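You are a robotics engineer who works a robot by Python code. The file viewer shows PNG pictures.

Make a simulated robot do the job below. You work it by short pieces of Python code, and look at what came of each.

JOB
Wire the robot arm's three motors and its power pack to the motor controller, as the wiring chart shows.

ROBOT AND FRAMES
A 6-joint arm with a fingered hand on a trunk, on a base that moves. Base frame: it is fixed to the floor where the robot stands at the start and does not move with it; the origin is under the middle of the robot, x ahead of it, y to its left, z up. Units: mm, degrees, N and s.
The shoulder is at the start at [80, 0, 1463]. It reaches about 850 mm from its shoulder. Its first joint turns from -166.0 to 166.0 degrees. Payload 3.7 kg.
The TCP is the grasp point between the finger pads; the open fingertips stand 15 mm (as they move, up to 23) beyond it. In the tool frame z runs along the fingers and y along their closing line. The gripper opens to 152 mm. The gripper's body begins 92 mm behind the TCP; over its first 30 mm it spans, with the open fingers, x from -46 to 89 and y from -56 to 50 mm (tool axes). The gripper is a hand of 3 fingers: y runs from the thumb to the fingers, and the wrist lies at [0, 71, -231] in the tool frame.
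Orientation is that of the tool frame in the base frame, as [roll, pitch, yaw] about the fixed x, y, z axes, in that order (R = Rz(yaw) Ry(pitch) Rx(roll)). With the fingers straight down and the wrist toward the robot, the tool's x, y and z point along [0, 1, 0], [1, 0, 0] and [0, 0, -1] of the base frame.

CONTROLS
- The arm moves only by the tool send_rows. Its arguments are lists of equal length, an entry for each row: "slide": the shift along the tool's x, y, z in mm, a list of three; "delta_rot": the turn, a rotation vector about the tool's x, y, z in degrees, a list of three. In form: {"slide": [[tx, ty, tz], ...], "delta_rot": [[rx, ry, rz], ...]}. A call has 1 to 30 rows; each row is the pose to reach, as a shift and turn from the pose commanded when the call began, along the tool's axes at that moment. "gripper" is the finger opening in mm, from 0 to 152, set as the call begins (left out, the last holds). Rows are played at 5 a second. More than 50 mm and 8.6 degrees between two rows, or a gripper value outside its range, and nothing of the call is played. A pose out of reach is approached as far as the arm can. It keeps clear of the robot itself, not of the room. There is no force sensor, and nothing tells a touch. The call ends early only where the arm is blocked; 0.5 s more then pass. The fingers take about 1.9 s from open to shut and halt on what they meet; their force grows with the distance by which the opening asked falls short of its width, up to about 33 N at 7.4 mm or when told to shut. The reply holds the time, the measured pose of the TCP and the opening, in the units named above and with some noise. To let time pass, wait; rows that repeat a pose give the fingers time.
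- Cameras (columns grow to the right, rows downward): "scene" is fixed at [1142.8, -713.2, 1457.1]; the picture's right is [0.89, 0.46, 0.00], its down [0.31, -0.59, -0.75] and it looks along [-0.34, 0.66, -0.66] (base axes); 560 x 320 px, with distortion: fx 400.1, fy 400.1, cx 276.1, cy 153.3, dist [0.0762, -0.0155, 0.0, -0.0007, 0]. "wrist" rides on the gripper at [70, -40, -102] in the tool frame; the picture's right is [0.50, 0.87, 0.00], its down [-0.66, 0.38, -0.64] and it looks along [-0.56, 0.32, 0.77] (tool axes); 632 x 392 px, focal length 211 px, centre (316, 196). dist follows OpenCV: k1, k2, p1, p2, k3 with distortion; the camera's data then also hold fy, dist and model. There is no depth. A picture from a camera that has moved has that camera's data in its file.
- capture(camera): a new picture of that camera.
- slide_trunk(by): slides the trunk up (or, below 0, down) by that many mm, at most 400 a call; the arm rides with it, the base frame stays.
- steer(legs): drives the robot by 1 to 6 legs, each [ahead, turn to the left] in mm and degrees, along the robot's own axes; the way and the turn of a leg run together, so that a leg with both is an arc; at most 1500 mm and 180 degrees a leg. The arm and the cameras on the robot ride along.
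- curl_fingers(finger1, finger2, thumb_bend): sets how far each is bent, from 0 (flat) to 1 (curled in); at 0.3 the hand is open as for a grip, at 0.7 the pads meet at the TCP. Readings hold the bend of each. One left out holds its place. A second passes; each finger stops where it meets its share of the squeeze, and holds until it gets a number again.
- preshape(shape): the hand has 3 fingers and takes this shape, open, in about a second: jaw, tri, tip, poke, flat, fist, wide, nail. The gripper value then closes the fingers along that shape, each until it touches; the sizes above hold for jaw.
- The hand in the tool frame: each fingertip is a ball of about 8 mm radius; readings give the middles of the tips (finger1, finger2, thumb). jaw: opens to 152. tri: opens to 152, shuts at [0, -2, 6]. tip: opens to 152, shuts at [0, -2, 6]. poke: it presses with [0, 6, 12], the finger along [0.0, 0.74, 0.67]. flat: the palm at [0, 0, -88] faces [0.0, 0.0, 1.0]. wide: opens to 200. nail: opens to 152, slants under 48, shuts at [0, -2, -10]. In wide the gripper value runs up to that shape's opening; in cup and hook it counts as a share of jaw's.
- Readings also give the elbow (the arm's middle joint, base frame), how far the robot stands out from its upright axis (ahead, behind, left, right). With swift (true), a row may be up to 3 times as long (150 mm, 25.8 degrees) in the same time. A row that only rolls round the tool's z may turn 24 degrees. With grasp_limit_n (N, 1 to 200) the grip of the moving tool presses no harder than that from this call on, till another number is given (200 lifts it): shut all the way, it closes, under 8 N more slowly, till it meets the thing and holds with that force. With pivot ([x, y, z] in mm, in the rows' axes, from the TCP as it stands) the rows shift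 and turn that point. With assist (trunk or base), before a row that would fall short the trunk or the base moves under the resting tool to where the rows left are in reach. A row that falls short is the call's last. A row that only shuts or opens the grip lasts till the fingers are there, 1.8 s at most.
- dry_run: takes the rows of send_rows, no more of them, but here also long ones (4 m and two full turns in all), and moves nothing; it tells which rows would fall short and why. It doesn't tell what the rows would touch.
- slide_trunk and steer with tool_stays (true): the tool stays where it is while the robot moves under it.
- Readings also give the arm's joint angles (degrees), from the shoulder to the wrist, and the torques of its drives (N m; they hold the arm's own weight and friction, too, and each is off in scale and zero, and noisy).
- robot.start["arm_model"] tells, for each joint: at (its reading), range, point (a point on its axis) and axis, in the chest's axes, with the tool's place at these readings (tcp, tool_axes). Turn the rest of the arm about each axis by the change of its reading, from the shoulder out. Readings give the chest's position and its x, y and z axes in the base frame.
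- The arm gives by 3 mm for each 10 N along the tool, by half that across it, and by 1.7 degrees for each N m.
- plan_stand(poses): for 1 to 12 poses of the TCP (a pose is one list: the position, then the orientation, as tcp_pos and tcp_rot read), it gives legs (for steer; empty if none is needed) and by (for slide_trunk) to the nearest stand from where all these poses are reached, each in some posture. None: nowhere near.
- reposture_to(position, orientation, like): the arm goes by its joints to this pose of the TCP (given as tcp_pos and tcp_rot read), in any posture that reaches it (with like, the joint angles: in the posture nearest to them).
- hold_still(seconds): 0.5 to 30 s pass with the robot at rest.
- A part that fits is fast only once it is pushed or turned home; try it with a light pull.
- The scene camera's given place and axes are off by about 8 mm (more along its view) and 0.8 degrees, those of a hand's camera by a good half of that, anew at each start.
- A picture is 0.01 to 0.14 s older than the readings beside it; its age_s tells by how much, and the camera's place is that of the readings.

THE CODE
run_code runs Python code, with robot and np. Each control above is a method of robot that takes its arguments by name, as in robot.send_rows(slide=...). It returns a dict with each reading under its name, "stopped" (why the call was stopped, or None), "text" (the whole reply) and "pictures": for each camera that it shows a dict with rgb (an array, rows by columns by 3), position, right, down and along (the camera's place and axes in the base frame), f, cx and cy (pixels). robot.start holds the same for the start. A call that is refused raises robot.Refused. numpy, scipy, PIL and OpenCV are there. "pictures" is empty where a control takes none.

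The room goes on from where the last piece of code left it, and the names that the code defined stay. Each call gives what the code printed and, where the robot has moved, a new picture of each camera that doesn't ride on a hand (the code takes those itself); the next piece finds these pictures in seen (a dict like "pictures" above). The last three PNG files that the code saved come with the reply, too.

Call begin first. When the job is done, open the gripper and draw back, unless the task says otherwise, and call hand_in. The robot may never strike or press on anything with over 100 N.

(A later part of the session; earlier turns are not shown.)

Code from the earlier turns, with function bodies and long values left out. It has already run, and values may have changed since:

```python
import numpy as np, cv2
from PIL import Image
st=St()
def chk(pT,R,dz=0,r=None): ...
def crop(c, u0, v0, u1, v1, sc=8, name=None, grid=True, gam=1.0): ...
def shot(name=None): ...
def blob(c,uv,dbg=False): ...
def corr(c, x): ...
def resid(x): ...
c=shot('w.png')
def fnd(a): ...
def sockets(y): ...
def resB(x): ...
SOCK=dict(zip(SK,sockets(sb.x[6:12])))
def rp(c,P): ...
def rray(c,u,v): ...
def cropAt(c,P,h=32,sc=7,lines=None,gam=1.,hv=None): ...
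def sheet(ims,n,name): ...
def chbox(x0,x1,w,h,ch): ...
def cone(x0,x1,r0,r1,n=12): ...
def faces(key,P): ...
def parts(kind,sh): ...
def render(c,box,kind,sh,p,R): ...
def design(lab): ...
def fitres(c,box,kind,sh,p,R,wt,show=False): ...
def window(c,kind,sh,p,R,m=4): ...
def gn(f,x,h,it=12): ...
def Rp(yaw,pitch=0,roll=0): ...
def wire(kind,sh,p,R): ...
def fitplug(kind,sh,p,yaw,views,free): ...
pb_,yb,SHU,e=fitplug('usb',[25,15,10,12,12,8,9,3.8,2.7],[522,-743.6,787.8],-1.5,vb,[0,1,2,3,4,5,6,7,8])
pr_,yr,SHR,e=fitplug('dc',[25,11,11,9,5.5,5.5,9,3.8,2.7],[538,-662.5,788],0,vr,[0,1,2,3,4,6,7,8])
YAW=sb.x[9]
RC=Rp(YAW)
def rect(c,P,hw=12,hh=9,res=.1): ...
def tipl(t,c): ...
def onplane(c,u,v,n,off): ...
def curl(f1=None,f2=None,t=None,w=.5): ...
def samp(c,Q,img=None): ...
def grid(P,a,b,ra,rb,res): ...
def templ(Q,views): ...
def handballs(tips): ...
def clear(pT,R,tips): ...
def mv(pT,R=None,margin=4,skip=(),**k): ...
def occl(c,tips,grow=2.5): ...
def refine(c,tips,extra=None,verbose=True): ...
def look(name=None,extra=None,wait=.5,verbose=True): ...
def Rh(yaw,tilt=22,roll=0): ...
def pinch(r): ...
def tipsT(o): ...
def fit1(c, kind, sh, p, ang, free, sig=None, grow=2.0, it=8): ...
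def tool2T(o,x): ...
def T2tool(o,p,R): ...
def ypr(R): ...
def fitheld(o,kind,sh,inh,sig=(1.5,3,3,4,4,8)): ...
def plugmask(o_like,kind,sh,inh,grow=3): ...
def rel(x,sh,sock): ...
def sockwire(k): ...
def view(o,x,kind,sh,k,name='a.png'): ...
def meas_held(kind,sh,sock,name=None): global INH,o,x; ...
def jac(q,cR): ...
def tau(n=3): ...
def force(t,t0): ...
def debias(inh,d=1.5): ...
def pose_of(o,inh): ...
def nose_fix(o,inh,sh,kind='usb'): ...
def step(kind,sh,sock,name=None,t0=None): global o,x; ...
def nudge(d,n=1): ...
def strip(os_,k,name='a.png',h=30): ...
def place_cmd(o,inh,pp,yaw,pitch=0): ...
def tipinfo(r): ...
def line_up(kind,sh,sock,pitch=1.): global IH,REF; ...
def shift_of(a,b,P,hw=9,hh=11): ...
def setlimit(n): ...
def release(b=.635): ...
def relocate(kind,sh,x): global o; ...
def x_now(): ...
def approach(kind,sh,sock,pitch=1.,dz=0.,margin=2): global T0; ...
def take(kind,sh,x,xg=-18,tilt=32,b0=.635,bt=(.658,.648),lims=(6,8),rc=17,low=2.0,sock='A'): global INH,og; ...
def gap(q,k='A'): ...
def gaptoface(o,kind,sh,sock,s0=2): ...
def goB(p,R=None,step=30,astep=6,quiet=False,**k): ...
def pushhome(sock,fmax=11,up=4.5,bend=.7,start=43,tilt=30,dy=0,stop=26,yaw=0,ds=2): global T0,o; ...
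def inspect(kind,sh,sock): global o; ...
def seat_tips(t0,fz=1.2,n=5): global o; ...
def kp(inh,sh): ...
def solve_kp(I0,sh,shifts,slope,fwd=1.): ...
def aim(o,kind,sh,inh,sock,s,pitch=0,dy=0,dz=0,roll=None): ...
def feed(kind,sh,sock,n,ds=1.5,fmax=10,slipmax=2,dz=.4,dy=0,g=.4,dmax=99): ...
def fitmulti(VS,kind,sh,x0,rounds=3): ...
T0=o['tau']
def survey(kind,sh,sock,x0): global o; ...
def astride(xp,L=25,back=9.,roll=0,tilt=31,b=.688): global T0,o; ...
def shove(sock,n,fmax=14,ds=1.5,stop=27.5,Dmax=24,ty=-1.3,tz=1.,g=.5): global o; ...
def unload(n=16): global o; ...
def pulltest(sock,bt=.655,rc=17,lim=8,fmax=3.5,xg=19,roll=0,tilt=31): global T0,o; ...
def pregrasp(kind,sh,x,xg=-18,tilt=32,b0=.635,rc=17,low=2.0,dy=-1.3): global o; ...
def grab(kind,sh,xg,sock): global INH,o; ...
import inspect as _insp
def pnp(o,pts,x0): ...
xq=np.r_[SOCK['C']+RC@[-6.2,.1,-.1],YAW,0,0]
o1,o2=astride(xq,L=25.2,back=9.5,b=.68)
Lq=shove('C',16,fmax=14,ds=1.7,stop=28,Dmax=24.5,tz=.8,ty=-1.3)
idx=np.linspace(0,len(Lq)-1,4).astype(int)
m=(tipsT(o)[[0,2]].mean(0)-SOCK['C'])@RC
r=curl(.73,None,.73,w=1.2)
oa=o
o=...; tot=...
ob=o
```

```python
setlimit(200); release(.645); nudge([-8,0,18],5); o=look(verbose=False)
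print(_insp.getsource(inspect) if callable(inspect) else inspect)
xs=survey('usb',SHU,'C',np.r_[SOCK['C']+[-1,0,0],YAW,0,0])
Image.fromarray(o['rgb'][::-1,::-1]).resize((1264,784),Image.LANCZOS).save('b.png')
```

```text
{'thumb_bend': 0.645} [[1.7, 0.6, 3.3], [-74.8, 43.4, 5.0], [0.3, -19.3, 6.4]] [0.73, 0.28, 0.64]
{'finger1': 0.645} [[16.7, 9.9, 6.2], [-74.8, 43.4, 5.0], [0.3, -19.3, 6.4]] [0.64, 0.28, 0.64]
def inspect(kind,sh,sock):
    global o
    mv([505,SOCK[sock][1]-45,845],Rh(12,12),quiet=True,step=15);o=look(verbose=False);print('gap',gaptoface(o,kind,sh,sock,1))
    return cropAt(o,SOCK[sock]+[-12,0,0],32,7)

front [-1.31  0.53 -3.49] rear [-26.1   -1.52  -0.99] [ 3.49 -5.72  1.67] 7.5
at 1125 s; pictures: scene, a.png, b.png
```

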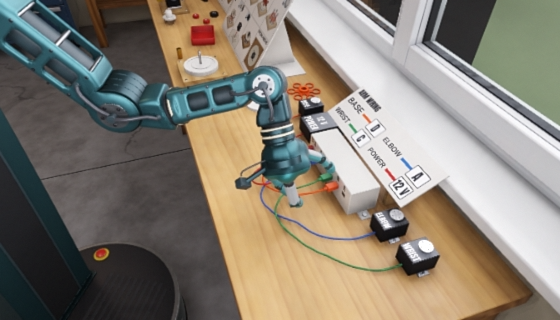

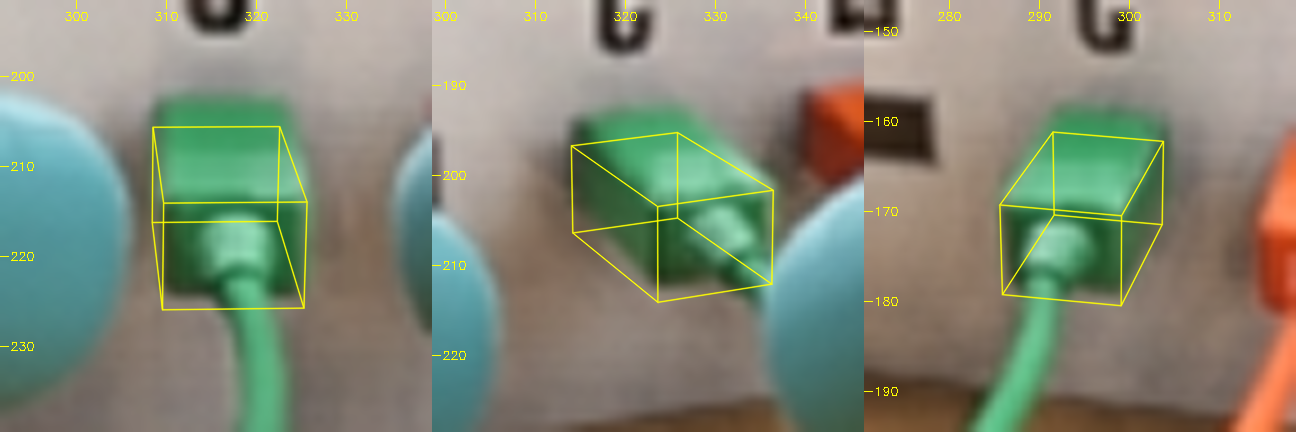

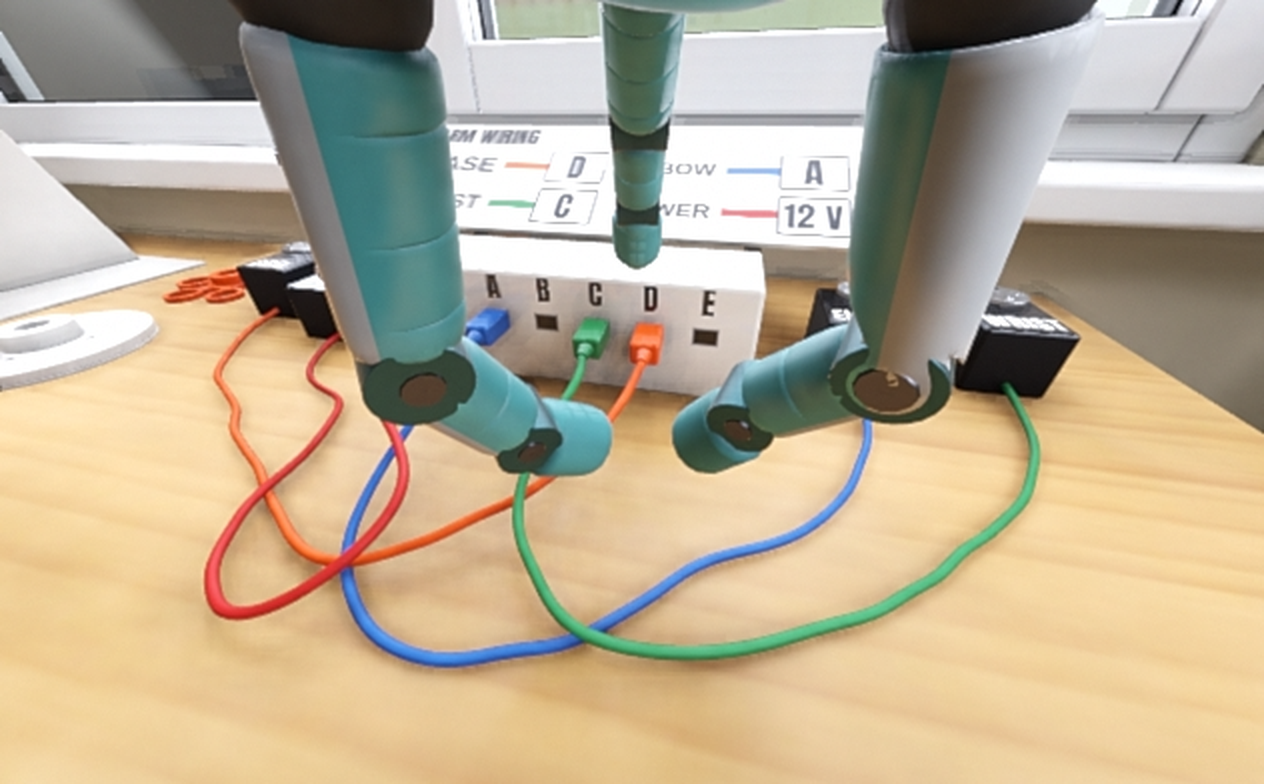

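```python
print(SOCK.keys())
kinds={}
for k in SOCK:
    if k in('A','C','D'): kinds[k]=('usb',SHU)
    elif k not in('B','E'): kinds[k]=('dc',SHR)
ims=[];ims2=[]
mv([490,-800,880],Rh(12,14),quiet=True,step=15)
for k in sorted(kinds,key=lambda k:SOCK[k][1]):
    kind,sh=kinds[k]
    mv([505,SOCK[k][1]-48,862],Rh(14,16),quiet=True,step=15);o=look(verbose=False)
    try: print(k,'gap',gaptoface(o,kind,sh,k,1))
    except Exception as e: print(k,e)
    ims.append(cropAt(o,SOCK[k]+[-12,0,0],22,7))
    ims2.append(cropAt(o,SOCK[k]+[-12,0,0],22,7,wire(kind,sh,SOCK[k]+RC@[-.6,0,0],Rp(YAW,0,0))[:6]))
sheet(ims+ims2,4,'a.png')
```

```text
dict_keys(['12', 'A', 'B', 'C', 'D', 'E', 'gap'])
D gap (np.float64(0.6120707277415249), np.float64(7.644490444074899))
C gap (np.float64(-0.8519878181637068), np.float64(8.527813815299151))
gap gap (np.float64(6.120537751071993), np.float64(7.973262300979805))
A gap (np.float64(0.6128222353444244), np.float64(7.5531995511601))
12 gap (np.float64(1.4498749579339574), np.float64(6.832953405077387))
at 1134 s; pictures: scene, a.png
```

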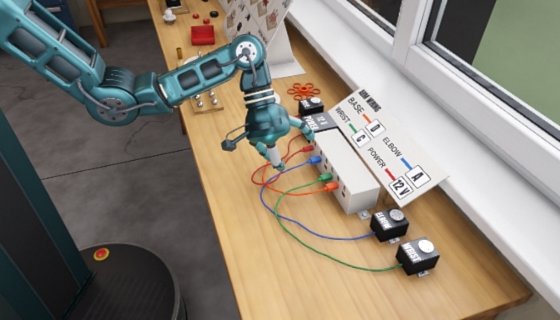

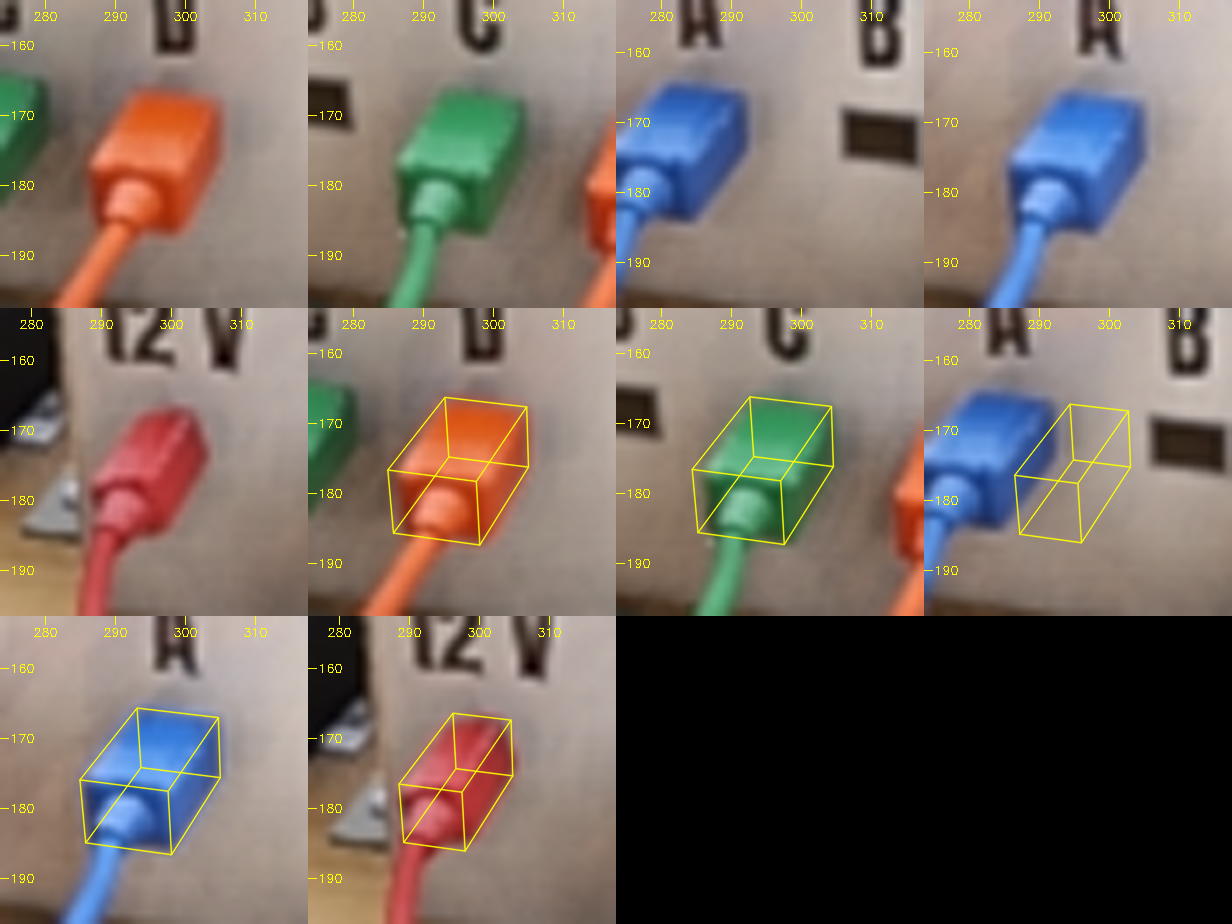

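```python
mv([460,-735,920],Rh(0,22),quiet=True,step=15)
setlimit(200)
st.last=robot.preshape(shape='jaw')
st.last=robot.send_rows(slide=[[0,0,0]]*6,delta_rot=[[0,0,0]]*6,gripper=152)
print(st.last['fingertips'])
mv([470,-745,930],Rh(0,8),quiet=True,step=15)
st.last=robot.hold_still(seconds=1)
c=robot.capture(camera='wrist')['pictures']['wrist']
Image.fromarray(c['rgb'][::-1,::-1]).resize((1264,784),Image.LANCZOS).save('a.png')
mv([400,-745,1010],Rh(0,8),quiet=True,step=20)
st.last=robot.hold_still(seconds=3)
c2=robot.capture(camera='scene')['pictures']['scene']
A=Image.fromarray(robot.start['pictures']['scene']['rgb']).crop((150,0,500,320)).resize((700,640),Image.LANCZOS)
B=Image.fromarray(c2['rgb']).crop((150,0,500,320)).resize((700,640),Image.LANCZOS)
W=Image.new('RGB',(1400,640));W.paste(A,(0,0));W.paste(B,(700,0));W.save('b.png')
print(st.last['text'][:600])
```

```text
[[72.2, 41.2, 5.6], [-72.8, 41.8, 6.9], [-0.5, -84.0, 6.0]]
Traceback (most recent call last):
  File "code122", line 6, in <module>
    mv([470,-745,930],Rh(0,8),quiet=True,step=15)
    ~~^^^^^^^^^^^^^^^^^^^^^^^^^^^^^^^^^^^^^^^^^^^
  File "code29", line 26, in mv
    if not chk(pT,R): raise RuntimeError('no IK')
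                      ^^^^^^^^^^^^^^^^^^^^^^^^^^^
RuntimeError: no IK
at 1139 s; pictures: scene
```

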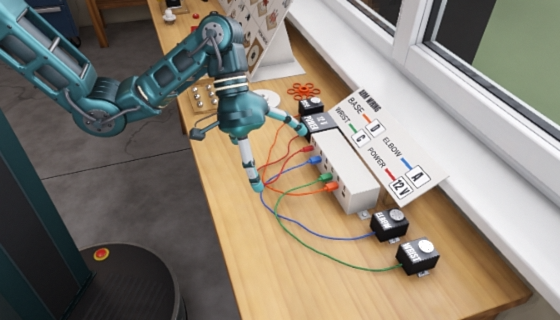

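```python
st.last=robot.hold_still(seconds=.5)
c=robot.capture(camera='wrist')['pictures']['wrist']
Image.fromarray(c['rgb'][::-1,::-1]).resize((1264,784),Image.LANCZOS).save('a.png')
for p,t in (([400,-745,980],35),([410,-745,960],35),([420,-745,950],32),([430,-745,940],30)):
    if chk(np.array(p,float),Rh(0,t)):
        mv(p,Rh(0,t),quiet=True,step=15);print('went',p,t);break
st.last=robot.hold_still(seconds=3)
c2=robot.capture(camera='scene')['pictures']['scene']
A=Image.fromarray(robot.start['pictures']['scene']['rgb']).crop((150,0,500,320)).resize((700,640),Image.LANCZOS)
B=Image.fromarray(c2['rgb']).crop((150,0,500,320)).resize((700,640),Image.LANCZOS)
W=Image.new('RGB',(1400,640));W.paste(A,(0,0));W.paste(B,(700,0));W.save('b.png')
print(st.last['text'][:600])
```

```text
went [410, -745, 960] 35
time_s: 1143.6
tcp_pos: [821.3, -213.6, 958.8]
tcp_rot: [160.9, 29.8, -168.6]
finger_gap: 152.0
shape: jaw
bend: [0.3, 0.3, 0.3]
fingertips: [[72.2, 41.2, 5.6], [-72.8, 41.8, 6.9], [-0.5, -84.0, 6.0]]
joint angles: [-13.1, 12.2, 0.0, 128.2, -30.6, -113.6, -88.2]
joint torques: [0.1, 7.54, 0.39, 3.6, -0.18, 0.56, -0.02]
elbow: [529.8, -331.4, 989.4]
trunk travel left (down, up): [-673.0, 167.0]
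robot x, y, heading: [361.1, -397.3, 13.6]
stands out: [568.0, 268.0, 304.0, 304.0]
chest position: [359.9, -398.0, 1315.3]
chest axes: [[0.9717, 0.2362, 0.0], [-0.2362, 0.9717, 0.0], [0.0, 0.0, 1.0]]
at 1144 s; pictures: scene, a.png, b.png
```

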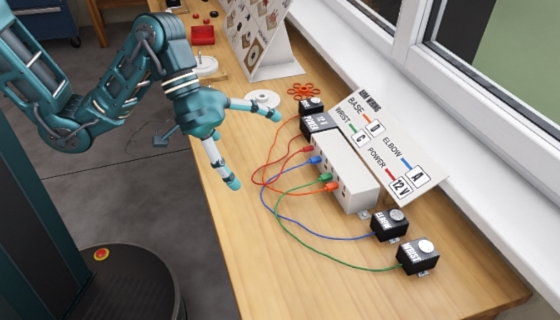

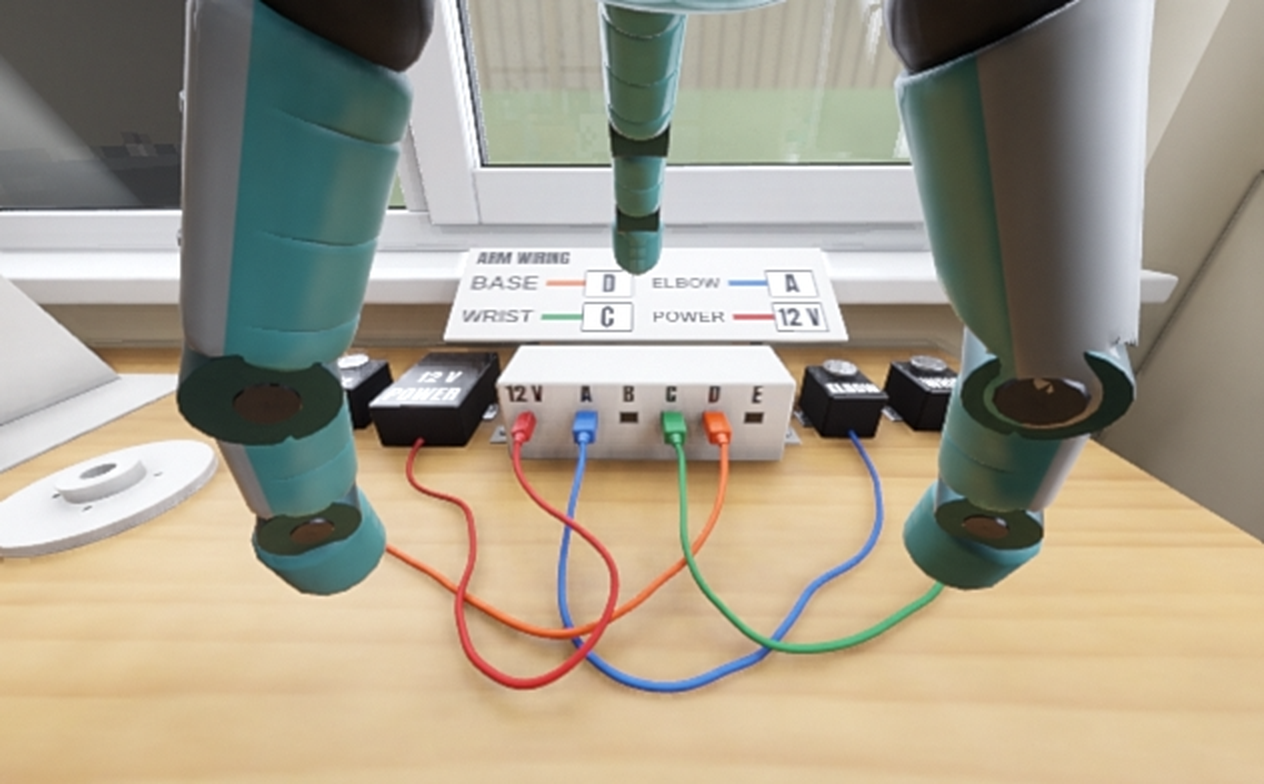

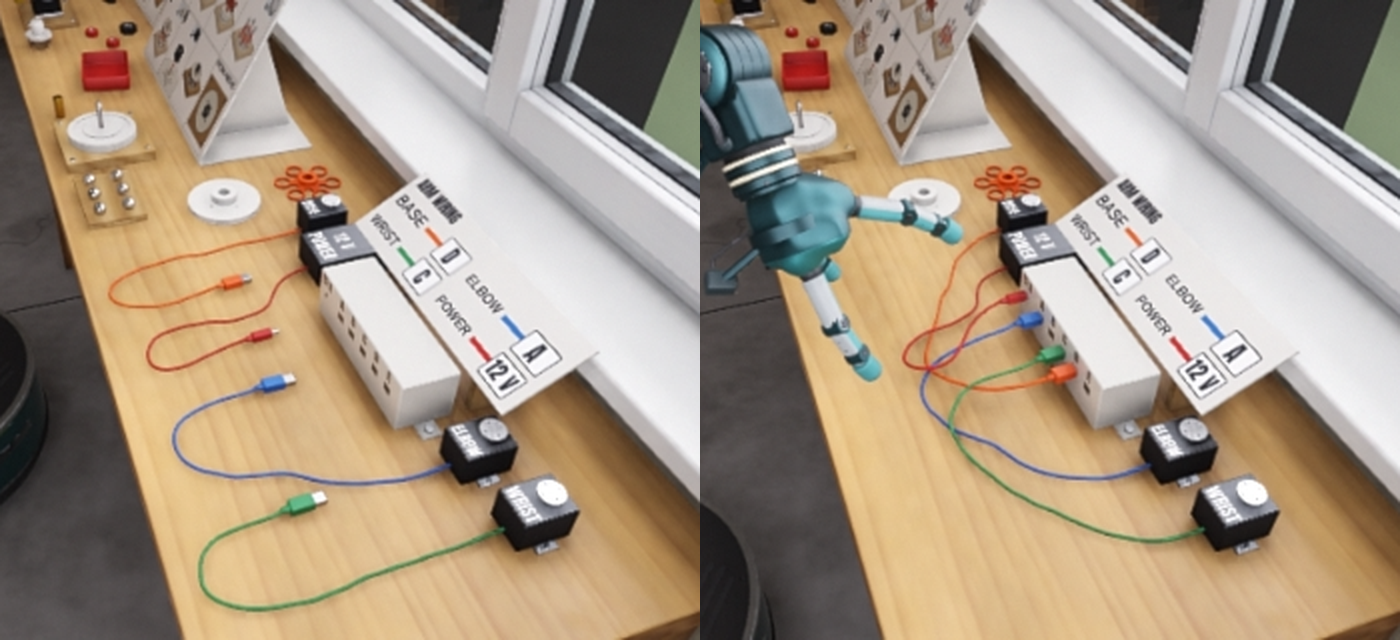

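Request:
hand_in()

```text
Handed in.
```

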